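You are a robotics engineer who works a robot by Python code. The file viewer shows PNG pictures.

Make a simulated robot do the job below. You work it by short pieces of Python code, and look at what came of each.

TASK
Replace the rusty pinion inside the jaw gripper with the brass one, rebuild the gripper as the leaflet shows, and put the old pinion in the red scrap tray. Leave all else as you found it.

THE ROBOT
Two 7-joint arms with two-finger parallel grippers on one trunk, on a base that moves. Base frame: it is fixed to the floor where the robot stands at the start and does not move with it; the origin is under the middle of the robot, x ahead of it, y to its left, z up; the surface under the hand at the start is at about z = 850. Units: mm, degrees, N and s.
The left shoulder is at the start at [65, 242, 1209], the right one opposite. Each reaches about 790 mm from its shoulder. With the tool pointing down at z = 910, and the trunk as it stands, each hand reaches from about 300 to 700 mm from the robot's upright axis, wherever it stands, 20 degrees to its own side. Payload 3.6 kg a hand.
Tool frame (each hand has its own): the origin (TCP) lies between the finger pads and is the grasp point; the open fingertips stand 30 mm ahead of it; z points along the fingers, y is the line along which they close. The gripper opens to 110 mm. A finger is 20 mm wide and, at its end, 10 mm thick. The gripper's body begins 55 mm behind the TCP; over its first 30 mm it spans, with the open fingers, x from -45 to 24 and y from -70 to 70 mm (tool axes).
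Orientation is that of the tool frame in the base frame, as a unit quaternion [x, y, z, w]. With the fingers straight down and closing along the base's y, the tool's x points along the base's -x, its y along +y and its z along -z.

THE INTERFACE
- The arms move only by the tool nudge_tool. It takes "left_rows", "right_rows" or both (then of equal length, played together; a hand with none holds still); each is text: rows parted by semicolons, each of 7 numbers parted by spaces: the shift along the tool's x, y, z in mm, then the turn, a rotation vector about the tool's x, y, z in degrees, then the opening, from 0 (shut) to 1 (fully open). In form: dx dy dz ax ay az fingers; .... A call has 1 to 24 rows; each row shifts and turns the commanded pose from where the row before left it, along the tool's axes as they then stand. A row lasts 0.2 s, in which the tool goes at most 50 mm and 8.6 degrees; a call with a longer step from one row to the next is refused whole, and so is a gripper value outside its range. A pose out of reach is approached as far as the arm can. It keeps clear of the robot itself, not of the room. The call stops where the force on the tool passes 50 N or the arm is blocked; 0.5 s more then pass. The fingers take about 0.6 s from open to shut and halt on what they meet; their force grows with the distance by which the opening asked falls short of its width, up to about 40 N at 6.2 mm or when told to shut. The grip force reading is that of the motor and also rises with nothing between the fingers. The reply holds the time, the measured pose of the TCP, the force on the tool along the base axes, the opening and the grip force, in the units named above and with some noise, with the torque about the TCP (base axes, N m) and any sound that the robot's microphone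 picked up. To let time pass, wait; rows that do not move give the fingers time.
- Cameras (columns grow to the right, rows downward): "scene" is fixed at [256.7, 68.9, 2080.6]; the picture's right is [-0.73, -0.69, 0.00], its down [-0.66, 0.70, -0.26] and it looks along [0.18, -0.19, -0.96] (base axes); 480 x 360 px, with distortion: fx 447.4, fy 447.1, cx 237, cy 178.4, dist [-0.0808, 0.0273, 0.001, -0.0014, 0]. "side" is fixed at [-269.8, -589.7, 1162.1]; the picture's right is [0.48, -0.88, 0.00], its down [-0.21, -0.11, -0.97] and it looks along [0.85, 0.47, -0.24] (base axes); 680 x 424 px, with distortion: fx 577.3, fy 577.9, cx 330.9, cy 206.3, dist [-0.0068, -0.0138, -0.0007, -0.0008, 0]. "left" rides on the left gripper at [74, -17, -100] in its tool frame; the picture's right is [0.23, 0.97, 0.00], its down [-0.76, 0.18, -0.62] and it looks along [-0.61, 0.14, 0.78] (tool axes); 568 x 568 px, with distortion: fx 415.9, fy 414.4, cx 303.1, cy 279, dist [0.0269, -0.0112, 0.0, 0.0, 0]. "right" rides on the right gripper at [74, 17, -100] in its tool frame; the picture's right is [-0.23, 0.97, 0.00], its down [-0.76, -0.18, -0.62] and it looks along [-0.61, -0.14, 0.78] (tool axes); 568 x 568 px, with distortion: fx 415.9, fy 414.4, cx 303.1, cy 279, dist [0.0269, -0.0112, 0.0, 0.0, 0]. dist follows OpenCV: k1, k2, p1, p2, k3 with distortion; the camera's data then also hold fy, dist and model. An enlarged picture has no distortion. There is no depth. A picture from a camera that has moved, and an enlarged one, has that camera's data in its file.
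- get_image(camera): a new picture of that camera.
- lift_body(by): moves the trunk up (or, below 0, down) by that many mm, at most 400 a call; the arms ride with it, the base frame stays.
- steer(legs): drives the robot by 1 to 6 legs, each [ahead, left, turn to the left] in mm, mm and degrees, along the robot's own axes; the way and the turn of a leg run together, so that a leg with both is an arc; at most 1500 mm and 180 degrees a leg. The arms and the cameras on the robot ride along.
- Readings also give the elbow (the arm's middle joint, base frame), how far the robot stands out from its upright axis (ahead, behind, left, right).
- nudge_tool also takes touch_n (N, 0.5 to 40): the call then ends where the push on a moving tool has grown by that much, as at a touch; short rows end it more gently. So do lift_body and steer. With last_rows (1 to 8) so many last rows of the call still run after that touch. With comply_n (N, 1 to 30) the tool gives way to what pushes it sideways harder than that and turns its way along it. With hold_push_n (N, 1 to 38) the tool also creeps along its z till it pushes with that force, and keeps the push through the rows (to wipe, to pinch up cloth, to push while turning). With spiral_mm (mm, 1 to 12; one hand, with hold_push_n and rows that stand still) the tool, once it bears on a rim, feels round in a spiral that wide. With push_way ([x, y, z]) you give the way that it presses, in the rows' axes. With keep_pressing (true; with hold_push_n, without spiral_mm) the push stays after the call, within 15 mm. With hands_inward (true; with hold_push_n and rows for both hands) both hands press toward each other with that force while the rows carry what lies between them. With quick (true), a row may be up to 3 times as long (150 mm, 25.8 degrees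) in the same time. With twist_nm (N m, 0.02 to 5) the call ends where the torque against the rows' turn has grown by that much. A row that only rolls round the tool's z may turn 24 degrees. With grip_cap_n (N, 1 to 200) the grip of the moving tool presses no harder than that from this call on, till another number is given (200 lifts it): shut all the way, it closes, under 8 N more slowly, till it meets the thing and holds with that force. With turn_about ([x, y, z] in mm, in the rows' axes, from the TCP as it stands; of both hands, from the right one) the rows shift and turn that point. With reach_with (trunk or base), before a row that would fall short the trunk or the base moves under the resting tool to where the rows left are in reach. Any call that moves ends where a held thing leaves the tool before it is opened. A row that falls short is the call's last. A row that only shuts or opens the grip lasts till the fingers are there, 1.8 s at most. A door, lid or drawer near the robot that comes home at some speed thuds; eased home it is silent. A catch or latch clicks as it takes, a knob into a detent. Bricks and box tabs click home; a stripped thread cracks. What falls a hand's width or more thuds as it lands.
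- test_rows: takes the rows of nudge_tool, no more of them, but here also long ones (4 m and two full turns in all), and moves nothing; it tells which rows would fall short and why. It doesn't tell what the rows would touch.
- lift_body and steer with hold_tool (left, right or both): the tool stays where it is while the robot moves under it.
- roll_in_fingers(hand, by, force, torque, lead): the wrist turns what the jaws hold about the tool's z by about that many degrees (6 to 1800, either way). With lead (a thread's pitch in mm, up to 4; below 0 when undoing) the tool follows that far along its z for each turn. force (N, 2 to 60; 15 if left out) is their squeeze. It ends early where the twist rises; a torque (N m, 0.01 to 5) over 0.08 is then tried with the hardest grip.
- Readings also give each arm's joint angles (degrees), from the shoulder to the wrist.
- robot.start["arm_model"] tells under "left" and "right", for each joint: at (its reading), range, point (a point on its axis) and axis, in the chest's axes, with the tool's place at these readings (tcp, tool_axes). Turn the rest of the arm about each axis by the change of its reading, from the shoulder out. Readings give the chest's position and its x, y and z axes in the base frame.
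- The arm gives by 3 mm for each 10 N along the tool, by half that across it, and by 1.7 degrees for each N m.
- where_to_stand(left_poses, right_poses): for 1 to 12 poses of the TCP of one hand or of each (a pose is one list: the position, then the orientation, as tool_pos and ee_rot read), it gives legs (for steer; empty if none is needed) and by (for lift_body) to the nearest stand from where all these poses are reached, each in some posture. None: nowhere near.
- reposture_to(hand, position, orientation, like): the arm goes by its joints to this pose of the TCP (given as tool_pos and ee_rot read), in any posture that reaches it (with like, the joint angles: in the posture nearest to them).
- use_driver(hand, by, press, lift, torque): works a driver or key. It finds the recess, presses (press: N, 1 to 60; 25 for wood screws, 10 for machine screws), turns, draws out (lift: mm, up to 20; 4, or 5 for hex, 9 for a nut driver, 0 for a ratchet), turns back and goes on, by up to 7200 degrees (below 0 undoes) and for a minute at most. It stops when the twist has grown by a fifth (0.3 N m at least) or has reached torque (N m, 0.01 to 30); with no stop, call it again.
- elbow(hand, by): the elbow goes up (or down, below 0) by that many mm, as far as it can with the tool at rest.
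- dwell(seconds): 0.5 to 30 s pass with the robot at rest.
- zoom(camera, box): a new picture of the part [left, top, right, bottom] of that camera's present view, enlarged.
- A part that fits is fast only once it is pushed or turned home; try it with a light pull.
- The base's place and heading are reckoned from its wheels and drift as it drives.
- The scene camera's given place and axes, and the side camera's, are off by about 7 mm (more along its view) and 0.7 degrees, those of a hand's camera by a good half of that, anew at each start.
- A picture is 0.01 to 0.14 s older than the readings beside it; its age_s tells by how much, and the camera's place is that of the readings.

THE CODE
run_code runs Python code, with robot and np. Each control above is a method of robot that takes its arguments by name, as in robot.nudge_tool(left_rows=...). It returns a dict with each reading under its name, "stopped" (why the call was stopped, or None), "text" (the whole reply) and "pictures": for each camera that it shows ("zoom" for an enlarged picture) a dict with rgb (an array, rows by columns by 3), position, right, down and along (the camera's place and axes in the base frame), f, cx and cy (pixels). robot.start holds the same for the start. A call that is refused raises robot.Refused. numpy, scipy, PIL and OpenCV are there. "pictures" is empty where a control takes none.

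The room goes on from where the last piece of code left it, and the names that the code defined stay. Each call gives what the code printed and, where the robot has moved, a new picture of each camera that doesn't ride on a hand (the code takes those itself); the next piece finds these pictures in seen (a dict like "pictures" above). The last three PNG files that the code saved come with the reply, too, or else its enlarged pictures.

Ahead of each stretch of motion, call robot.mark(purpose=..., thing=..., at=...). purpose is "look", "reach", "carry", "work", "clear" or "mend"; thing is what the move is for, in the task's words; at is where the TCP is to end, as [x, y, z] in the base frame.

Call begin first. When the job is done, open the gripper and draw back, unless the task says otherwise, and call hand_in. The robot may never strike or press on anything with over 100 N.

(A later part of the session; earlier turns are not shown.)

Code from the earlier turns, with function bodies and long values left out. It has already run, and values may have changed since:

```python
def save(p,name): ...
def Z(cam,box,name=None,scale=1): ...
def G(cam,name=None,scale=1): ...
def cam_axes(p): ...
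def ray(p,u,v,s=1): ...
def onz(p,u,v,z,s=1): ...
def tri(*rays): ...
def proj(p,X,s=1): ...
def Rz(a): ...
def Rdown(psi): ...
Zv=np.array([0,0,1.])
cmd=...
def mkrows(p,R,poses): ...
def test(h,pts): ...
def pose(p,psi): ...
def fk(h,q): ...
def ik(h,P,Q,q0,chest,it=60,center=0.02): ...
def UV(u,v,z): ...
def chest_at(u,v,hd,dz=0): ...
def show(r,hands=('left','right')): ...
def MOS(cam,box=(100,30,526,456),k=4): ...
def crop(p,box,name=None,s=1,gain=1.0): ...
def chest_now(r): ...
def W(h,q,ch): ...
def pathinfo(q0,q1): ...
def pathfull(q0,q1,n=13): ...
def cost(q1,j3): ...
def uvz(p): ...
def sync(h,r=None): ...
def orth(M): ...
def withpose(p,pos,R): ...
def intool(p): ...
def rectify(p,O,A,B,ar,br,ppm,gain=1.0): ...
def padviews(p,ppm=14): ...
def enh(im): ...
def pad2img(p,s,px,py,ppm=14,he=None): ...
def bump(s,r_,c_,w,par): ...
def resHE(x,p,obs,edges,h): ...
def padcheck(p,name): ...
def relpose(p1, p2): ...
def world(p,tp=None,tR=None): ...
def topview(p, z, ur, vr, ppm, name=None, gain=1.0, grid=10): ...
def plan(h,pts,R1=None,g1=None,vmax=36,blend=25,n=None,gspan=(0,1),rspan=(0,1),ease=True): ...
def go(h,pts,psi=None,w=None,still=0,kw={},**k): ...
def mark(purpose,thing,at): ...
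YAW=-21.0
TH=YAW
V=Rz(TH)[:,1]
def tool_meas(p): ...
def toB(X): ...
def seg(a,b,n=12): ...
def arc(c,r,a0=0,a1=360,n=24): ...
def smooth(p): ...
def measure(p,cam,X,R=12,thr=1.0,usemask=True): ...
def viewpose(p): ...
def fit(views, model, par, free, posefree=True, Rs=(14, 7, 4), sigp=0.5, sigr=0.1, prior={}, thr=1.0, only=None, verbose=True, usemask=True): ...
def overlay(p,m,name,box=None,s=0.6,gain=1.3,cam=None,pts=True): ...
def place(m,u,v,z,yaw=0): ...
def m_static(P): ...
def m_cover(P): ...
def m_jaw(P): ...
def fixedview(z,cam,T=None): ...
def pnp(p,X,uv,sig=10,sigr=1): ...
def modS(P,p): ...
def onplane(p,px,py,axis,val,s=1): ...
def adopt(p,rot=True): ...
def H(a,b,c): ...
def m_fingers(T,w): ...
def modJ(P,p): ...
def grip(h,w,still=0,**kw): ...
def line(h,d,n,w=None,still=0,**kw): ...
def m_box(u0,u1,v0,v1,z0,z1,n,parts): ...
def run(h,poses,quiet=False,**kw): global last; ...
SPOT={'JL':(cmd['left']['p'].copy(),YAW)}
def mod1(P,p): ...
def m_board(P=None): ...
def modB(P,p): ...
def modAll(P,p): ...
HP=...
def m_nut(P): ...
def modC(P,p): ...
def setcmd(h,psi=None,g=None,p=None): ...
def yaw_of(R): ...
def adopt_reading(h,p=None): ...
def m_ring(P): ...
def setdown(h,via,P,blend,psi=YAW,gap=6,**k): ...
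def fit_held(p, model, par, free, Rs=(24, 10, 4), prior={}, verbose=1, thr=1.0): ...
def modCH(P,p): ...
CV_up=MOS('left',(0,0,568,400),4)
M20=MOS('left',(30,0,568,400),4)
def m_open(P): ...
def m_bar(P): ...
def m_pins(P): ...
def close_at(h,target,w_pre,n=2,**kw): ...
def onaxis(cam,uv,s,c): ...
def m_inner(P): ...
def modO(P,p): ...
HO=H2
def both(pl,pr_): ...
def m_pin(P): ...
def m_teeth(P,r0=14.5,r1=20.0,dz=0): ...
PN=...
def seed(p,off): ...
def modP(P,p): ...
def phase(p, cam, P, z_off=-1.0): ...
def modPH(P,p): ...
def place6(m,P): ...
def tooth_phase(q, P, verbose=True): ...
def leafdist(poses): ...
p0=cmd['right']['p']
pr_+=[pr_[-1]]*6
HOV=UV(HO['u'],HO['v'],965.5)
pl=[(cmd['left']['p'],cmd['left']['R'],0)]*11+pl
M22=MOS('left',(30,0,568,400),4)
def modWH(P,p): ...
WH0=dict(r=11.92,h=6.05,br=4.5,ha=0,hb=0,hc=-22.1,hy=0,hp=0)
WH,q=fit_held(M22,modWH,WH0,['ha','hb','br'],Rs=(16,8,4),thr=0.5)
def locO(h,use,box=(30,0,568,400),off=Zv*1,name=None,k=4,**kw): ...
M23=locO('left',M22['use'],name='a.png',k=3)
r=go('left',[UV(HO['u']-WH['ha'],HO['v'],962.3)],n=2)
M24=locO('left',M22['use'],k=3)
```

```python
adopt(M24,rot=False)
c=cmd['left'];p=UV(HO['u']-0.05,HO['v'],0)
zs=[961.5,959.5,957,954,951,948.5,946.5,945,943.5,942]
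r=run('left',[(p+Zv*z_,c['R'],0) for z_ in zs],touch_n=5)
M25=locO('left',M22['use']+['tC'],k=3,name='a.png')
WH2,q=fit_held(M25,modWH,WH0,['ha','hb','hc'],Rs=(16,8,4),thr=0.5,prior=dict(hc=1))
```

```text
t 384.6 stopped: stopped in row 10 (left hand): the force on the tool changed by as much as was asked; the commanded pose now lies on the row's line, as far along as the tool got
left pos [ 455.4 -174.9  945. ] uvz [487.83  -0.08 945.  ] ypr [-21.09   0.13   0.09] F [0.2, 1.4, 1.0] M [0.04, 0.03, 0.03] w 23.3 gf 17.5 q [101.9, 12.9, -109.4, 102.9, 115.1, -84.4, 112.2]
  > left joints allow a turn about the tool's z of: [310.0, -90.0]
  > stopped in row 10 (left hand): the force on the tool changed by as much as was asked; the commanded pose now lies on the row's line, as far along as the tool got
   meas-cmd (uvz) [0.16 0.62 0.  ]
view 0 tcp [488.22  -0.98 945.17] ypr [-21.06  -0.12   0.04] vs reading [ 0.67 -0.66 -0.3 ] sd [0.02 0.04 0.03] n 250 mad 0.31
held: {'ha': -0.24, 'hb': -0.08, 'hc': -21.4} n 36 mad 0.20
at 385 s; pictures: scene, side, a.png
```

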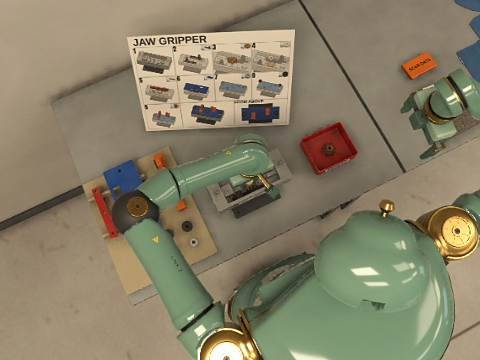

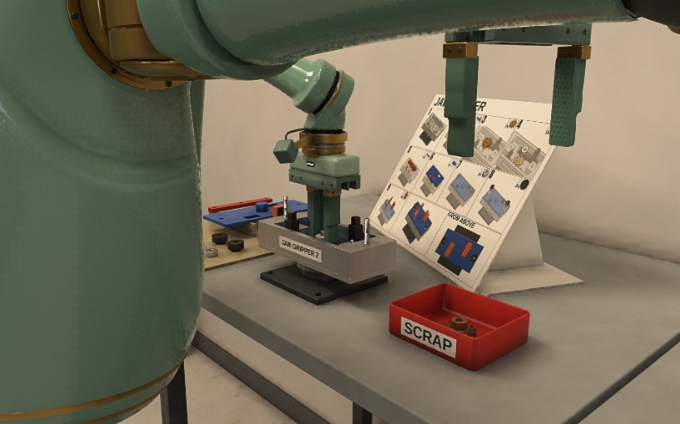

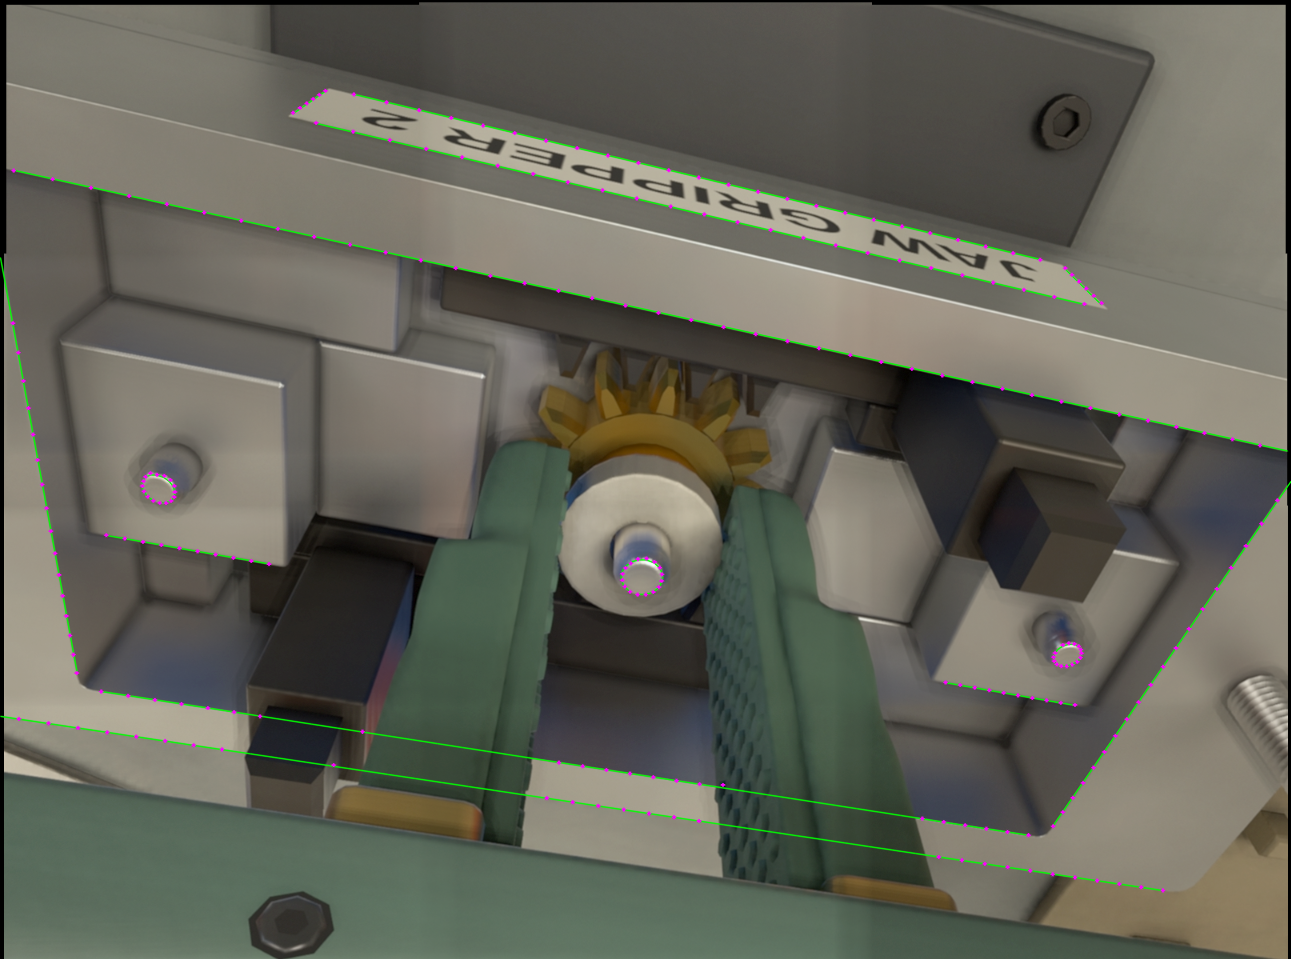

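```python
mark('clear','washer',cmd['left']['p'])
r=grip('left',32)
cmd['left']['p']=UV(488.0,-0.7,944.6);p0=cmd['left']['p'];P=SPOT['BR'][0]+Zv*4
mark('reach','red retaining bar',SPOT['BR'][0])
r=go('left',[p0+Zv*76,P+Zv*100,P],YAW,31,blend=[24,55])
def modBH(P,p):
    m=m_bar(P);m={k:m[k] for k in('bF','hC','hL','hR','bN')}
    R=Rz(90);return place6({k:X@R.T for k,X in m.items()},P)
M26=MOS('left',(130,0,460,400),4);M26['id']=51
BH0=dict(HO,ha=0,hb=0,hc=-28,hy=0,hp=0,hq=0)
BH,q=fit_held(M26,modBH,BH0,['ha','hb','hc','hy','hp'],Rs=(30,14,6,4),prior=dict(hp=0.3,hy=1))
_=overlay(q,modBH(BH,q),'a.png',s=0.6)
z=Z('scene',[224,163,272,199],'b.png',2)
```

```text
t 385.1 stopped: None
left pos [ 455.  -174.5  944.5] uvz [487.31   0.15 944.5 ] ypr [-21.09   0.25   0.07] F [0.3, 1.3, -0.9] M [0.01, 0.01, -0.01] w 32.2 gf 0.0 q [101.9, 12.9, -109.4, 103.1, 115.0, -84.4, 112.3]
  > left joints allow a turn about the tool's z of: [310.0, -90.0]
   meas-cmd (uvz) [-0.35  0.85 -0.5 ]
t 390.0 stopped: None
left pos [685.3 154.8 916.1] uvz [584.31 390.11 916.1 ] ypr [-21.09   0.27   0.18] F [-0.2, 0.0, 0.8] M [-0.02, 0.02, -0.03] w 32.2 gf 0.0 q [93.6, 58.2, -104.2, 83.5, 115.3, -86.5, 49.4]
  > left joints allow a turn about the tool's z of: [220.0, -130.0]
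   meas-cmd (uvz) [ 0.81  1.07 -1.28]
held: {'ha': -0.92, 'hb': -0.15, 'hc': -25.75, 'hy': -0.06, 'hp': -0.27} n 124 mad 0.31
at 390 s; pictures: scene, side, a.png, b.png
```

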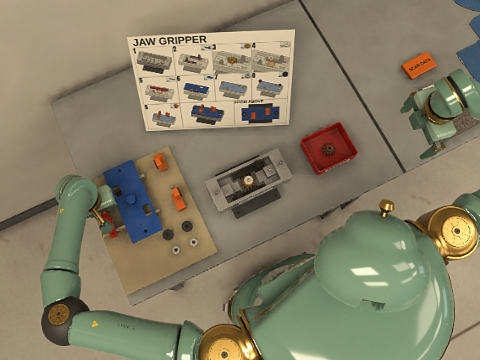

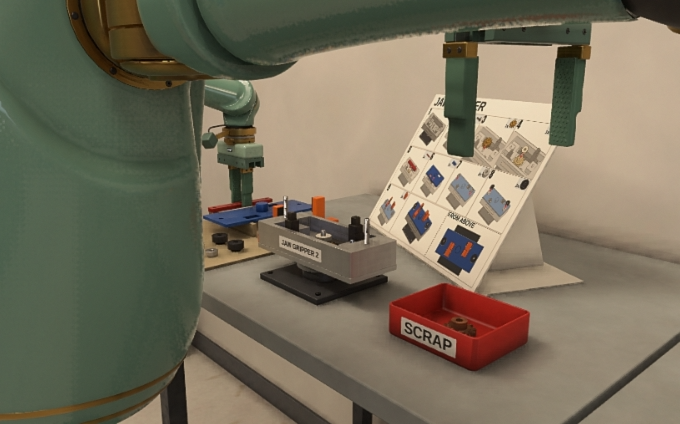

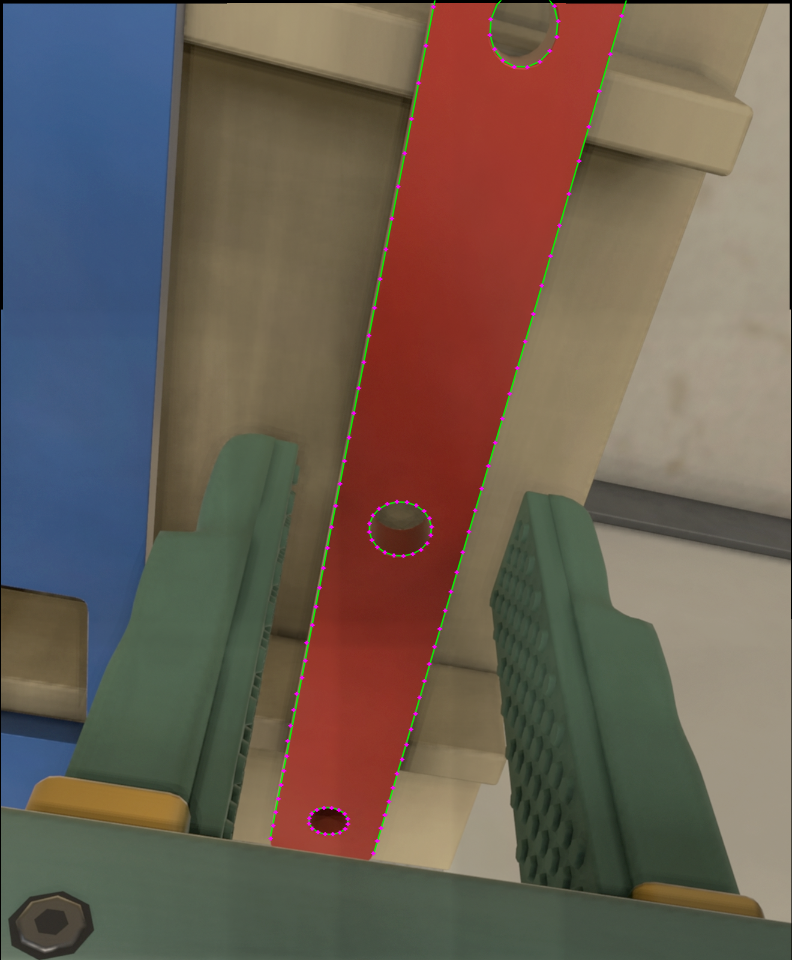

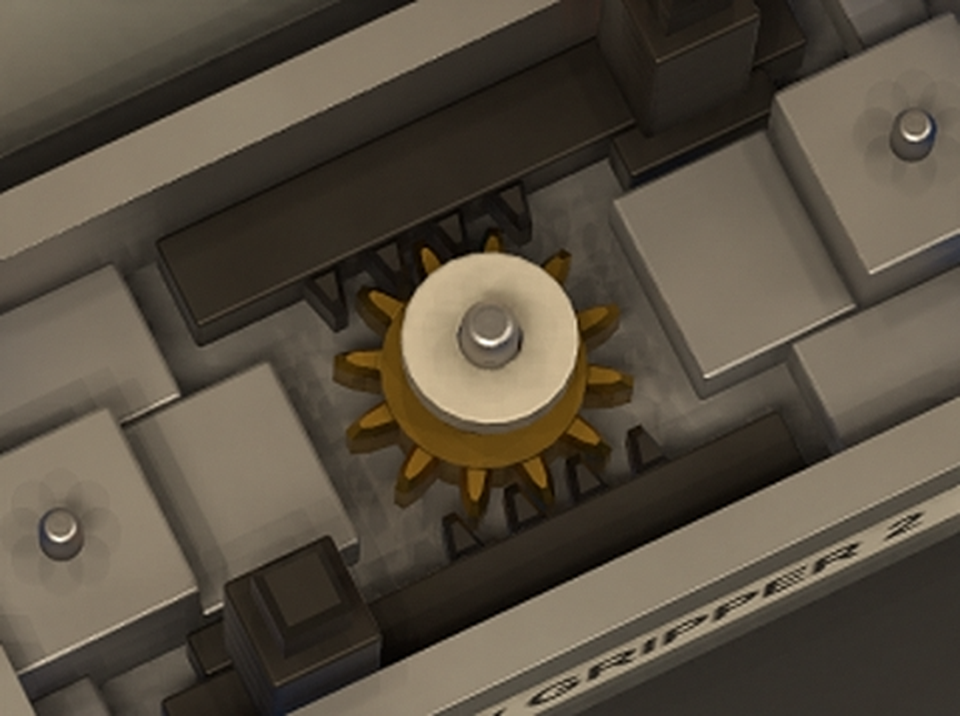

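```python
def toolrel(h,a,b,c_): # level tool frame offset -> base
    R=cmd[h]['R'];return -R[:,0]*a+R[:,1]*b-R[:,2]*c_
adopt_reading('left',M26)
r=close_at('left',cmd['left']['p']+toolrel('left',BH['ha'],BH['hb'],BH['hc']+23.6),26,n=1,grip_cap_n=30)
p0=cmd['left']['p'];P=UV(HO['u'],HO['v'],970)
mark('carry','red retaining bar onto its pins',UV(HO['u'],HO['v'],955.6))
r=go('left',[p0+Zv*112,P+Zv*56,P],YAW-90+HO['yaw'],blend=[55,16],rspan=(0.15,0.8))
BU=['oF','oN','pF','pN']
M27=MOS('left',(60,0,530,400),4);M27['id']=52
BH,q=fit_held(M27,modBH,dict(BH0,hc=-23.6),['ha','hb','hc','hy','hp'],Rs=(20,10,4),prior=dict(hp=0.5,hy=1))
seed(M27,Zv*0.7);_=overlay(M27,{k:X for k,X in modO(HO,{}).items() if k[0] not in 'bhw'},'a.png',s=0.65)
z=Z('side',[280,195,370,251],'b.png',1.5)
```

```text
t 391.0 stopped: None
left pos [683.6 154.9 913.7] uvz [582.68 389.59 913.7 ] ypr [-21.09   0.25   0.07] F [0.3, 0.0, 1.0] M [0.02, -0.04, 0.02] w 19.5 gf 27.6 q [93.2, 58.3, -104.2, 83.7, 115.0, -86.2, 49.4]
  > left joints allow a turn about the tool's z of: [220.0, -130.0]
   meas-cmd (uvz) [-0.65 -0.1  -0.21]
t 396.2 stopped: None
left pos [ 454.7 -177.5  971.1] uvz [488.11  -2.76 971.1 ] ypr [-110.78   -0.19   -0.13] F [0.4, 1.5, 0.2] M [-0.03, 0.01, 0.01] w 19.5 gf 26.9 q [94.6, 15.2, -97.1, 103.5, 116.7, -99.6, 28.3]
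  > left joints allow a turn about the tool's z of: [230.0, -190.0]
   meas-cmd (uvz) [ 0.39 -2.06  1.1 ]
held: {'ha': 0.84, 'hb': -0.07, 'hc': -23.03, 'hy': -0.1, 'hp': -0.14} n 100 mad 0.49
at 396 s; pictures: scene, side, a.png, b.png
```

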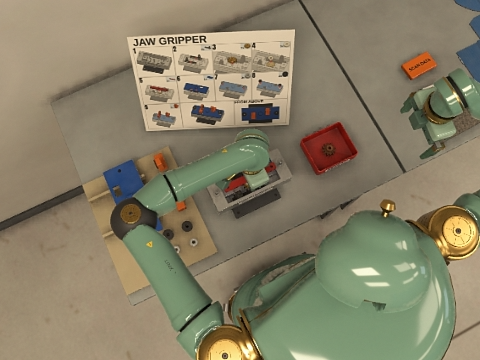

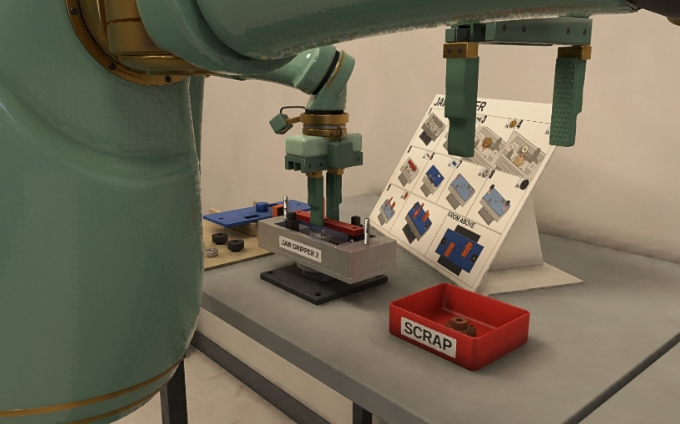

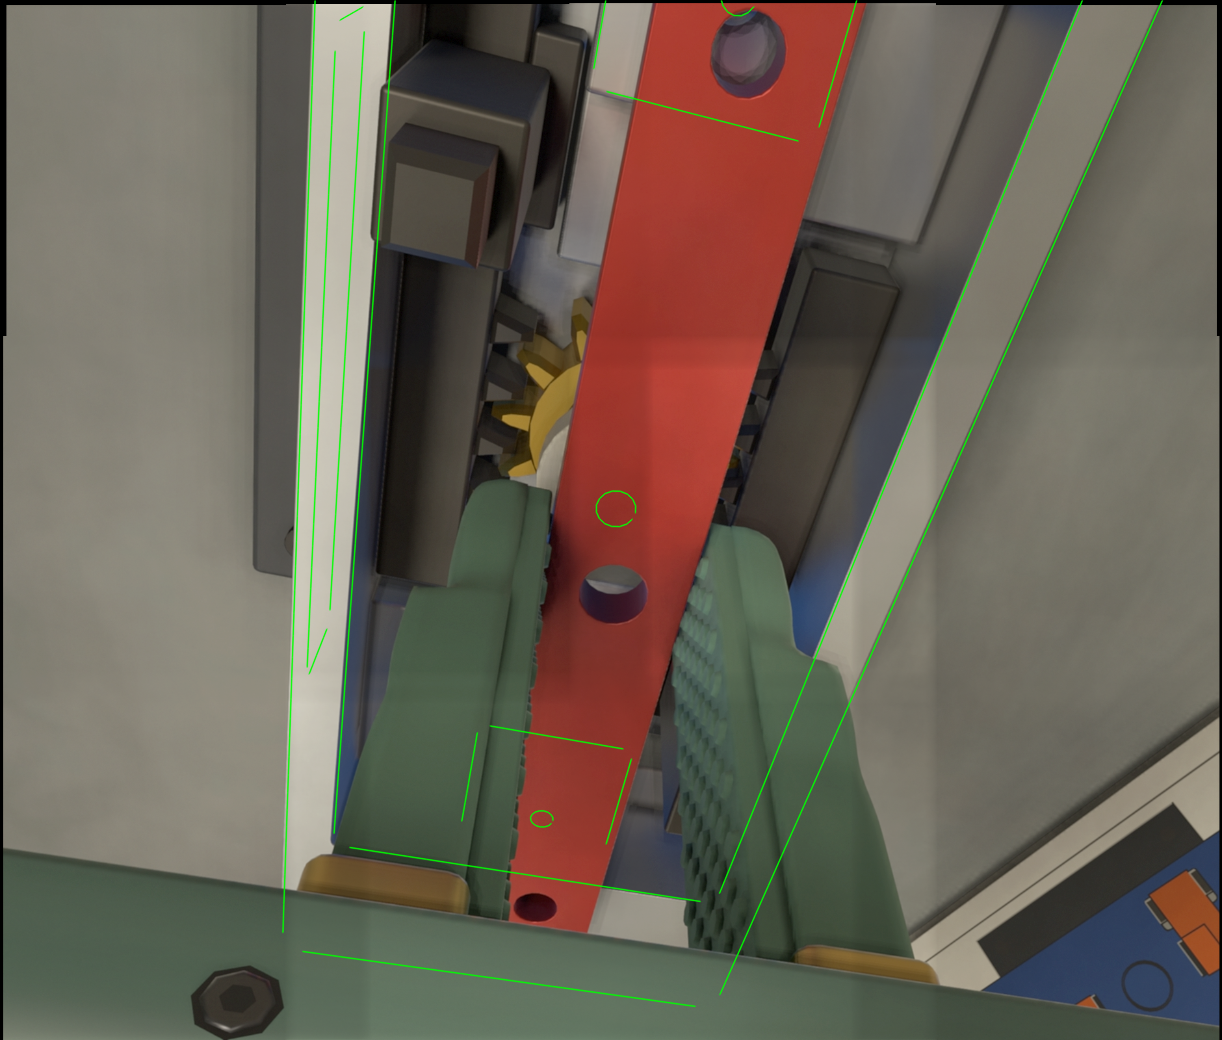

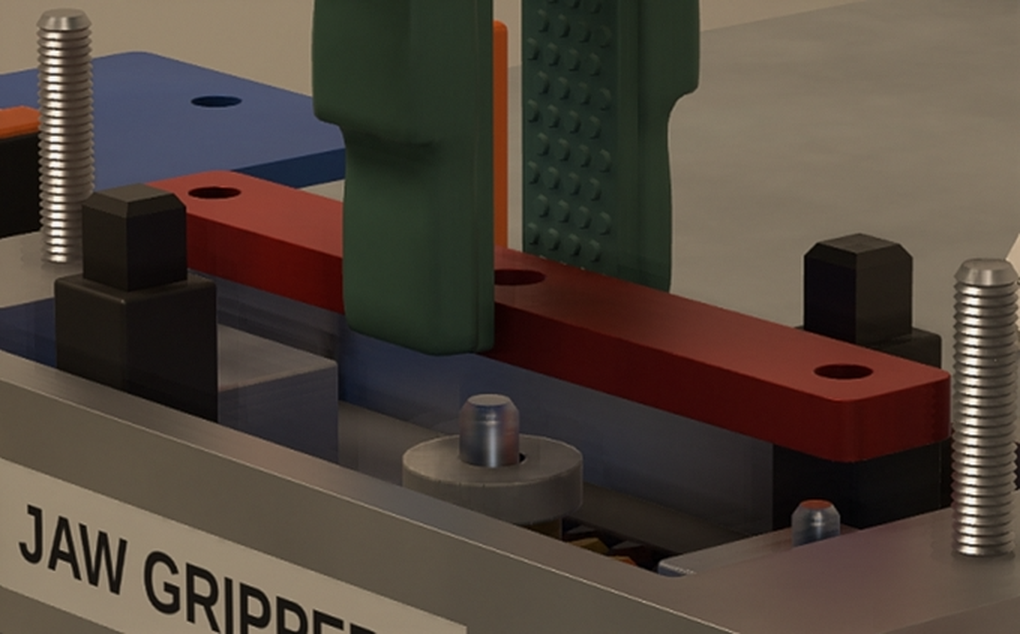

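```python
HO.update(e1=40.3,e3=38.3,e4=33.2,e5=45.4,e2=26.5)
def m_cross(P):
    return {'e1':seg((17,P['e1'],-18.5),(33,P['e1'],-18.5),10),'e3':seg((-30,P['e3'],24),(-24,P['e3'],24),6),'e4':seg((25,P['e4'],-23),(33,P['e4'],-23),6),'e2':seg((-13.5,P['e2'],-24.3),(-11,P['e2'],-24.3),3),'kLIs':seg((-13.5,P['tb'],P['tz']),(-11,P['tb'],P['tz']),3)}
def modO(P,p):
    m=place({**m_open(P),**m_pins(P),**m_inner(P),**m_cross(P)},P['u'],P['v'],P['z'],P['yaw']);m.update(place(m_bar(P),P['u']+P['bu'],P['v']+P['bv'],P['z']+P['bt'],P['yaw']+P['by']))
    m.update(place(m_static(HP),HP['u'],HP['v'],HP['z'],HP['yaw']))
    return {k:m[k] for k in p.get('use',m)}
q=dict(M20,use=['e1','e2','e3','e4','kLIs'])
HO=fit([q],modO,HO,['e1','e2','e3','e4','tb'],posefree=False,Rs=(8,4),verbose=2,thr=0.5)
overlay(q,modO(HO,q),'b.png',(600,100,1800,700),0.9)
M27['use']=['oF','oN','pF','pN','e1','e2','e3','e4','kLIs'];seed(M27,Zv*0.7-V*1)
fit([M27],modO,HO,[],Rs=(16,8,4),verbose=2,thr=0.5,sigp=1)
_=overlay(M27,modO(HO,M27),'a.png',(400,50,1700,700),0.9)
```

```text
view 0 tcp [488.16  -1.35 962.52] ypr [-111.05    0.01    0.14] vs reading [-0.43  0.28  1.06] sd  n 22 mad 0.29
     {'e1': (10, -0.0), 'e2': (3, 0.2), 'e4': (6, -0.0), 'kLIs': (3, -0.1)}
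  e1=40.49(0.04), e2=26.35(0.10), e3=38.30(5.00), e4=33.03(0.05), tb=50.63(0.06)
view 0 tcp [488.84  -3.33 972.2 ] ypr [-110.68   -0.23   -0.09] vs reading [ 0.41 -0.02  0.71] sd [0.08 0.08 0.07] n 131 mad 0.55
     {'oF': (23, 0.2), 'oN': (33, -0.7), 'pF': (24, -0.3), 'pN': (34, 0.7), 'e1': (7, -0.2), 'e2': (3, -2.7), 'e4': (6, 1.9), 'kLIs': (1, -2.9)}
at 396 s; pictures: b.png, a.png
```

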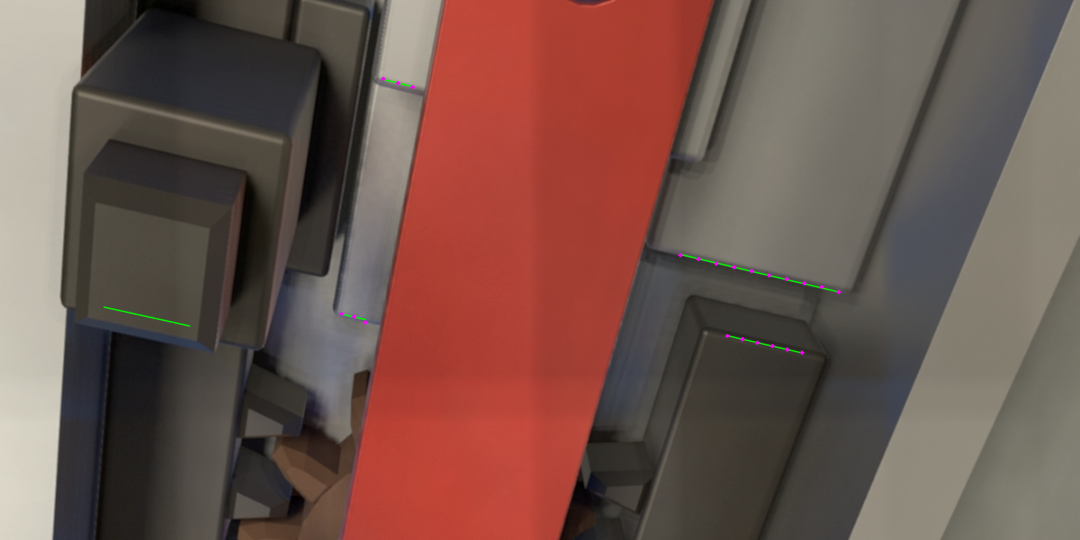

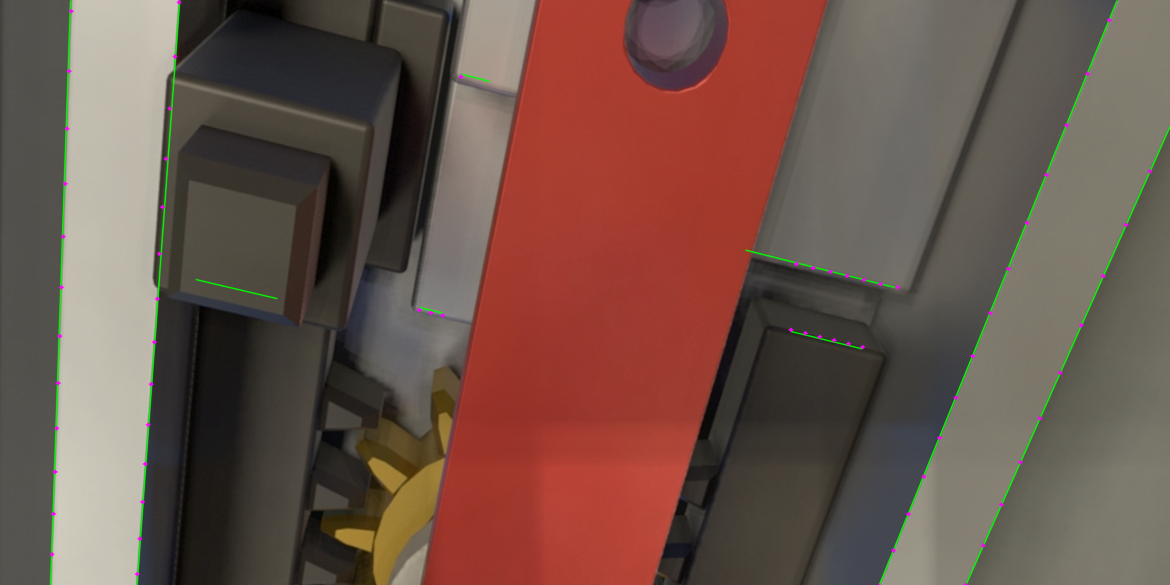

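```python
adopt(M27)
def held_target(h,Hd,uv,z,psi):
    R=Rdown(psi);return UV(uv[0],uv[1],z)-(-R[:,0]*Hd['ha']+R[:,1]*Hd['hb'])
psi=YAW-90+HO['yaw']-BH['hy']
r=go('left',[held_target('left',BH,(HO['u'],HO['v']),965.5,psi)],psi,n=3)
M28=MOS('left',(60,0,530,400),4);M28['id']=53;M28['use']=['oF','oN','pF','pN','e1','e2','e4','kLIs'];seed(M28,Zv*0.7)
fit([M28],modO,HO,[],Rs=(16,8,4),verbose=2,thr=0.5,sigp=1);print(uvz(cmd['left']['p']))
z=Z('side',[295,205,370,252],'b.png',1.8);_=overlay(M28,modO(HO,M28),'a.png',(400,0,1700,1000),0.8)
```

```text
t 397.0 stopped: None
left pos [ 456.2 -174.5  965. ] uvz [488.43   0.58 965.  ] ypr [-110.78    0.28    0.2 ] F [0.8, 0.2, -0.9] M [0.02, 0.03, 0.01] w 19.5 gf 26.9 q [94.1, 15.6, -97.7, 103.9, 115.6, -99.5, 28.4]
  > left joints allow a turn about the tool's z of: [230.0, -190.0]
   meas-cmd (uvz) [ 0.65  0.44 -0.5 ]
view 0 tcp [487.96   0.34 965.84] ypr [-110.68    0.25    0.17] vs reading [-0.24  0.05  0.6 ] sd [0.07 0.07 0.06] n 128 mad 0.58
     {'oF': (23, 0.2), 'oN': (32, -0.7), 'pF': (23, -0.4), 'pN': (35, 0.7), 'e1': (8, -0.5), 'e2': (1, -3.9), 'e4': (6, 0.7)}
[487.79   0.14 965.5 ]
at 397 s; pictures: scene, side, b.png, a.png
```

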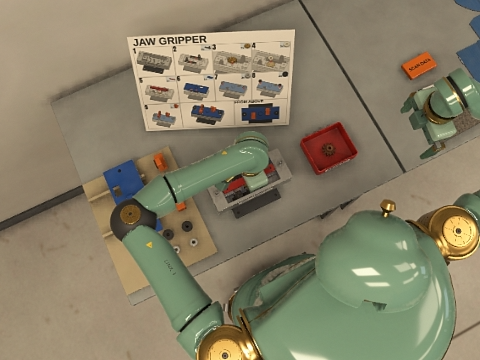

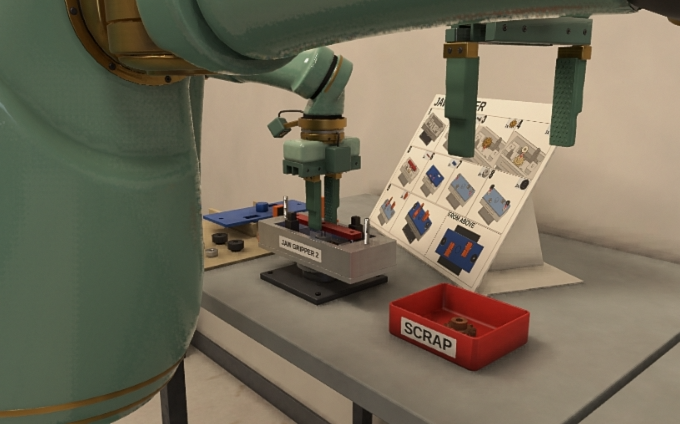

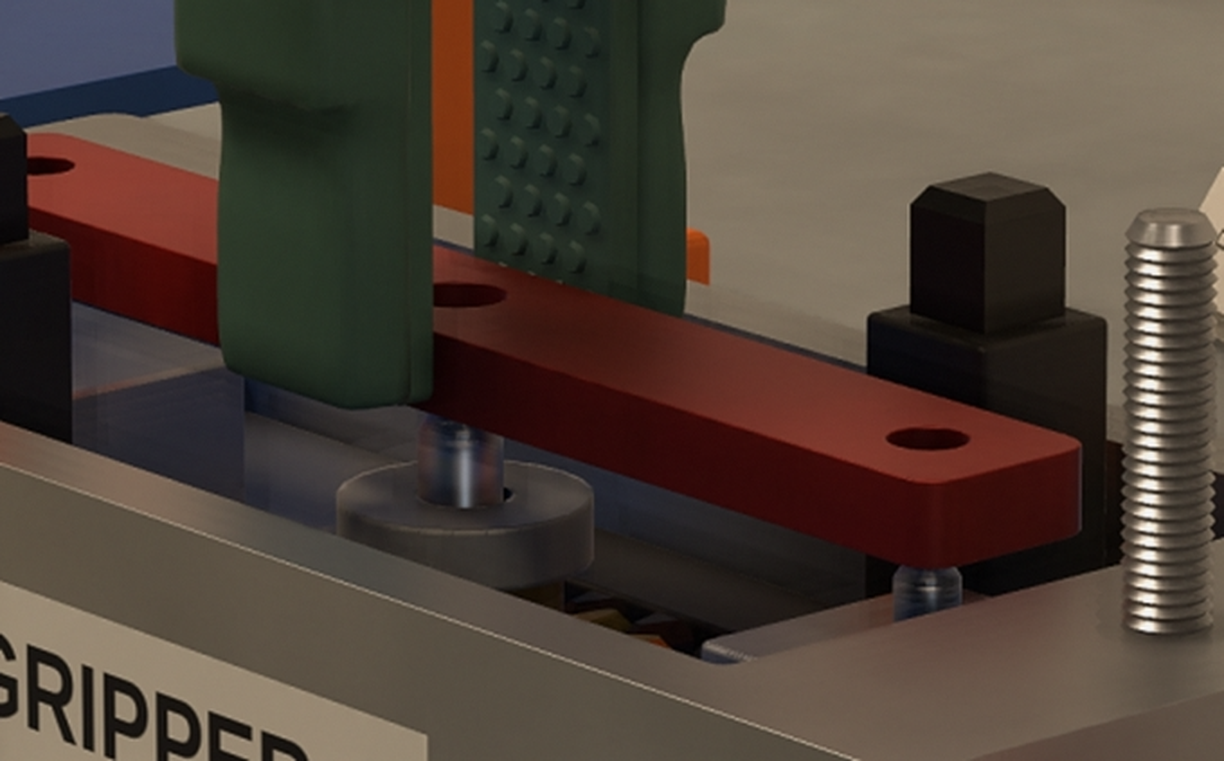

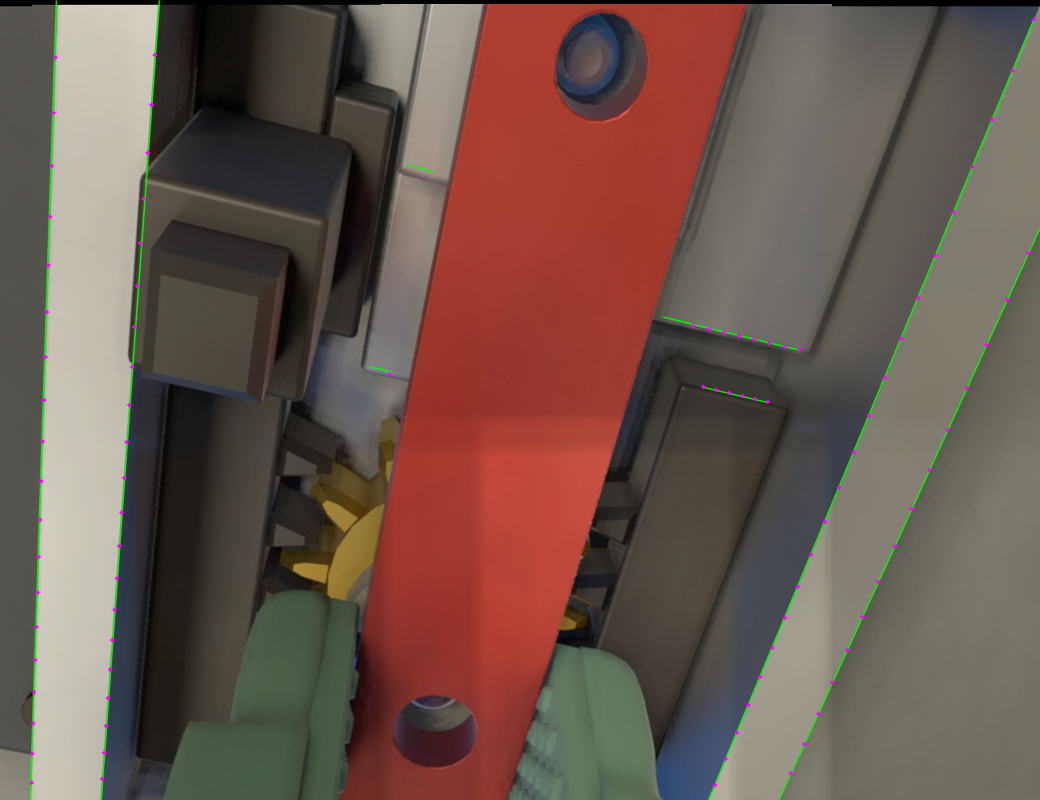

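```python
r=line('left',UV(-0.15,0,-13.5),7,touch_n=5)
M29=MOS('left',(60,0,530,400),4);M29['id']=54;M29['use']=['oF','oN','pF','pN','e1','e4','tC','tL'];seed(M29,Zv*0.7)
fit([M29],modO,HO,[],Rs=(16,8,4),verbose=1,thr=0.5,sigp=1)
BH2,q=fit_held(M29,modBH,BH,['ha','hb','hc','hy','hp'],Rs=(12,6,4),prior=dict(hp=0.5,hy=1))
print('bar top',M29['T'][0][2]+BH2['hc'])
z=Z('side',[290,205,360,250],'b.png',1.5);crop(M29,(400,0,1700,1500),'a.png',0.6)
```

```text
t 399.1 stopped: stopped in row 7 (left hand): the force on the tool changed by as much as was asked; the commanded pose now lies on the row's line, as far along as the tool got
left pos [ 455.5 -174.   953.8] uvz [487.6    0.79 953.8 ] ypr [-110.78    0.12    0.22] F [0.8, -1.7, -1.0] M [-0.07, 0.01, 0.02] w 19.5 gf 26.5 q [92.8, 15.5, -98.2, 103.6, 113.8, -98.7, 28.1]
  > left joints allow a turn about the tool's z of: [230.0, -190.0]
  > stopped in row 7 (left hand): the force on the tool changed by as much as was asked; the commanded pose now lies on the row's line, as far along as the tool got
   meas-cmd (uvz) [-0.06  0.65  0.  ]
view 0 tcp [487.48   0.64 955.32] ypr [-110.64    0.16    0.15] vs reading [-0.36  0.67  1.14] sd [0.05 0.04 0.05] n 155 mad 0.55
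held: {'ha': 0.91, 'hb': -0.03, 'hc': -23.18, 'hy': -0.14, 'hp': -0.22} n 101 mad 0.28
bar top 932.1417652733562
at 399 s; pictures: scene, side, b.png, a.png
```

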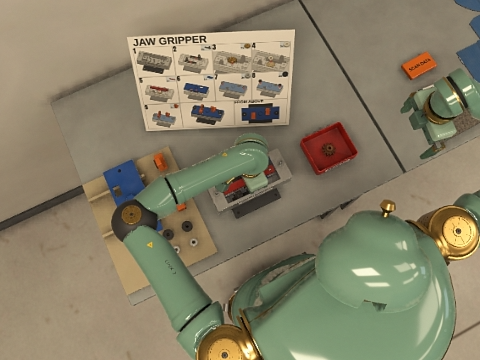

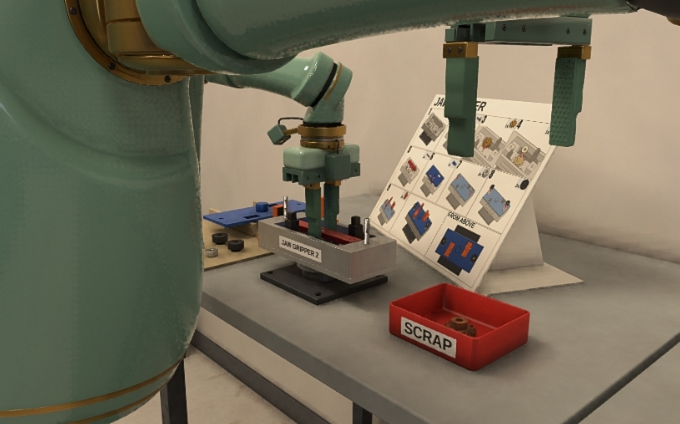

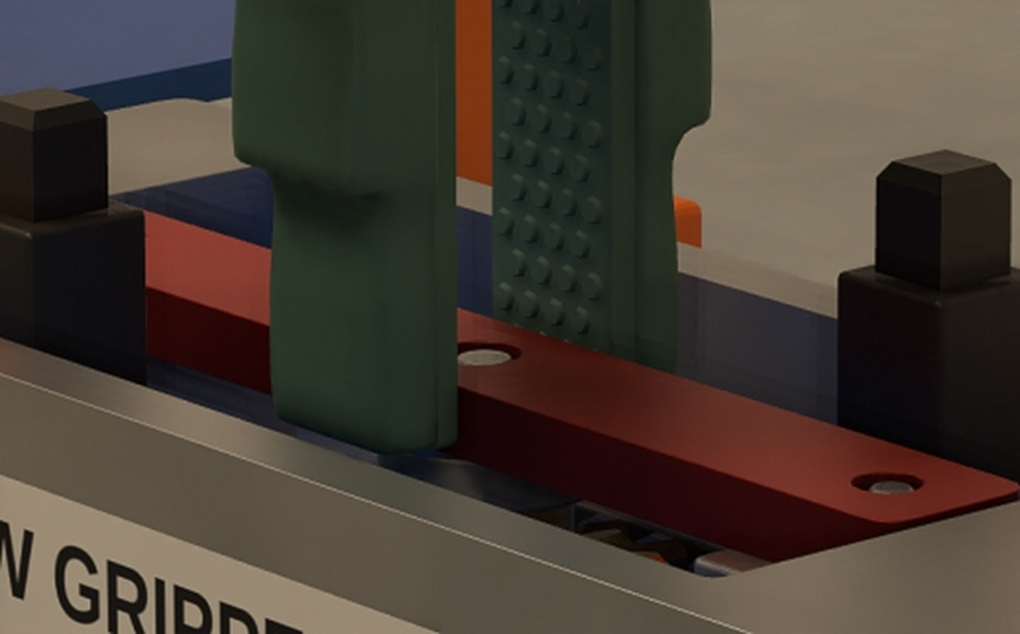

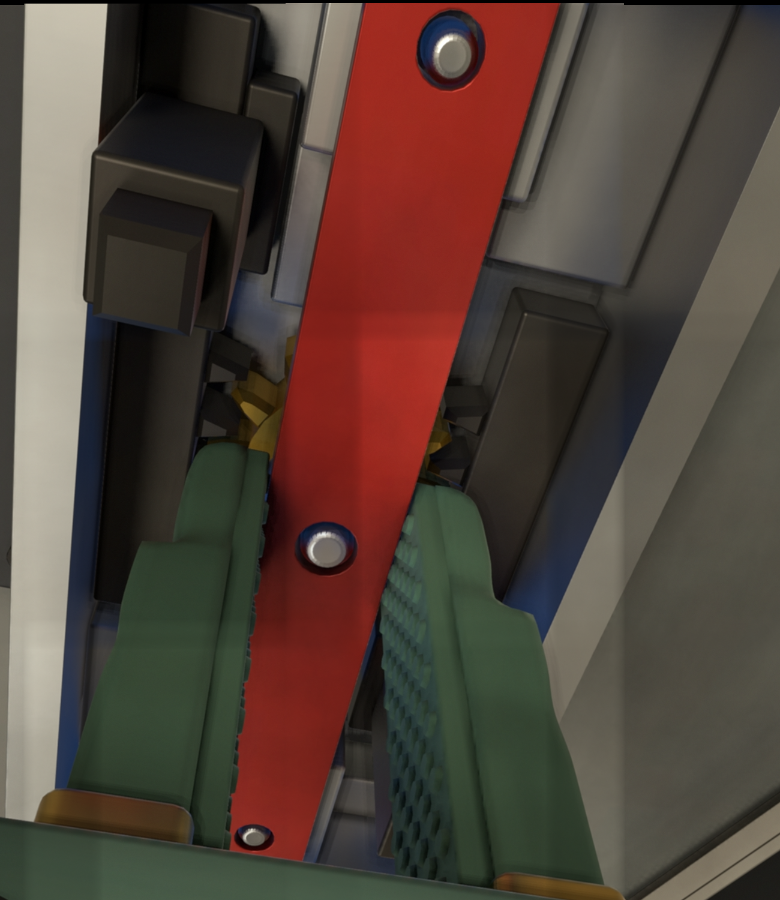

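```python
mark('clear','red retaining bar',cmd['left']['p'])
r=grip('left',30)
adopt_reading('left');cmd['left']['p']=0.5*(cmd['left']['p']+UV(487.6,0.3,954));p0=cmd['left']['p'];P=SPOT['CV'][0]+Zv*3
mark('reach','blue cover, by its knob',SPOT['CV'][0])
r=go('left',[p0+Zv*66,P+Zv*92,P],YAW-90,37,blend=[22,50],gspan=(0.2,0.7))
def modCH(P,p):
    m=m_cover(P);m['knobT']=arc((0,0,P['hk']),P['rk2'],-40,40,8);m['nearS']=seg((-P['A']-0.2,-100,-P['tc']),(-P['A']-0.2,100,-P['tc']),50)
    m['holeL']=arc((0,P['cb'],0),P['chr'],180,290,12);m['holeR']=arc((0,-P['cb'],0),P['chr'],70,180,12)
    m['holeL2']=arc((0,P['cb'],0),P['chr'],0,110,12);m['holeR2']=arc((0,-P['cb'],0),P['chr'],250,360,12)
    return place6({k:m[k] for k in['nearS','far','wN1','wF2','wI1','knobB','knobT','holeL','holeR','holeL2','holeR2']},P)
CH0=dict(HP,ha=-1.5,hb=0,hc=-33.3,hy=0,hp=0,hq=0,cb=93.75,chr=4.7)
CHa,q=fit_held(CV_up,modCH,dict(CH0,ha=-2.2),['ha','hb','hc','hy','hp','hq','cb','chr'],Rs=(14,8,4),prior=dict(hy=1,hp=1,hq=1,cb=0.3,chr=0.5))
_=overlay(q,modCH(CHa,q),'b.png',s=0.55)
M30=MOS('left',(0,0,568,400),4);M30['id']=55
CH0.update(cb=CHa['cb'],chr=CHa['chr'])
q=dict(M30,T=(np.zeros(3),Rdown(TH)));_=overlay(q,modCH(dict(CH0,ha=-2,hc=-36),q),'a.png',s=0.55)
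```

```text
t 399.8 stopped: None
left pos [ 455.4 -173.7  953.9] uvz [487.4    1.04 953.9 ] ypr [-111.19    0.12    0.22] F [-0.3, -0.6, 0.5] M [0.02, 0.0, 0.02] w 29.5 gf 0.0 q [92.7, 15.6, -98.1, 103.7, 113.9, -98.8, 27.6]
  > left joints allow a turn about the tool's z of: [230.0, -190.0]
   meas-cmd (uvz) [-0.26  0.9   0.1 ]
t 403.9 stopped: None
left pos [650.2  76.8 925.5] uvz [579.49 304.71 925.5 ] ypr [-110.94   -0.09   -0.06] F [0.1, 0.4, -0.1] M [0.0, 0.02, -0.02] w 37.1 gf 0.0 q [83.9, 53.2, -89.3, 92.0, 111.1, -96.4, -22.3]
  > left joints allow a turn about the tool's z of: [150.0, -200.0]
   meas-cmd (uvz) [-1.95  0.57  0.43]
held: {'ha': -2.54, 'hb': 0.08, 'hc': -34.08, 'hy': 0.05, 'hp': 0.07, 'hq': -0.03, 'cb': 93.95, 'chr': 4.77} n 178 mad 0.36
at 404 s; pictures: scene, side, b.png, a.png
```

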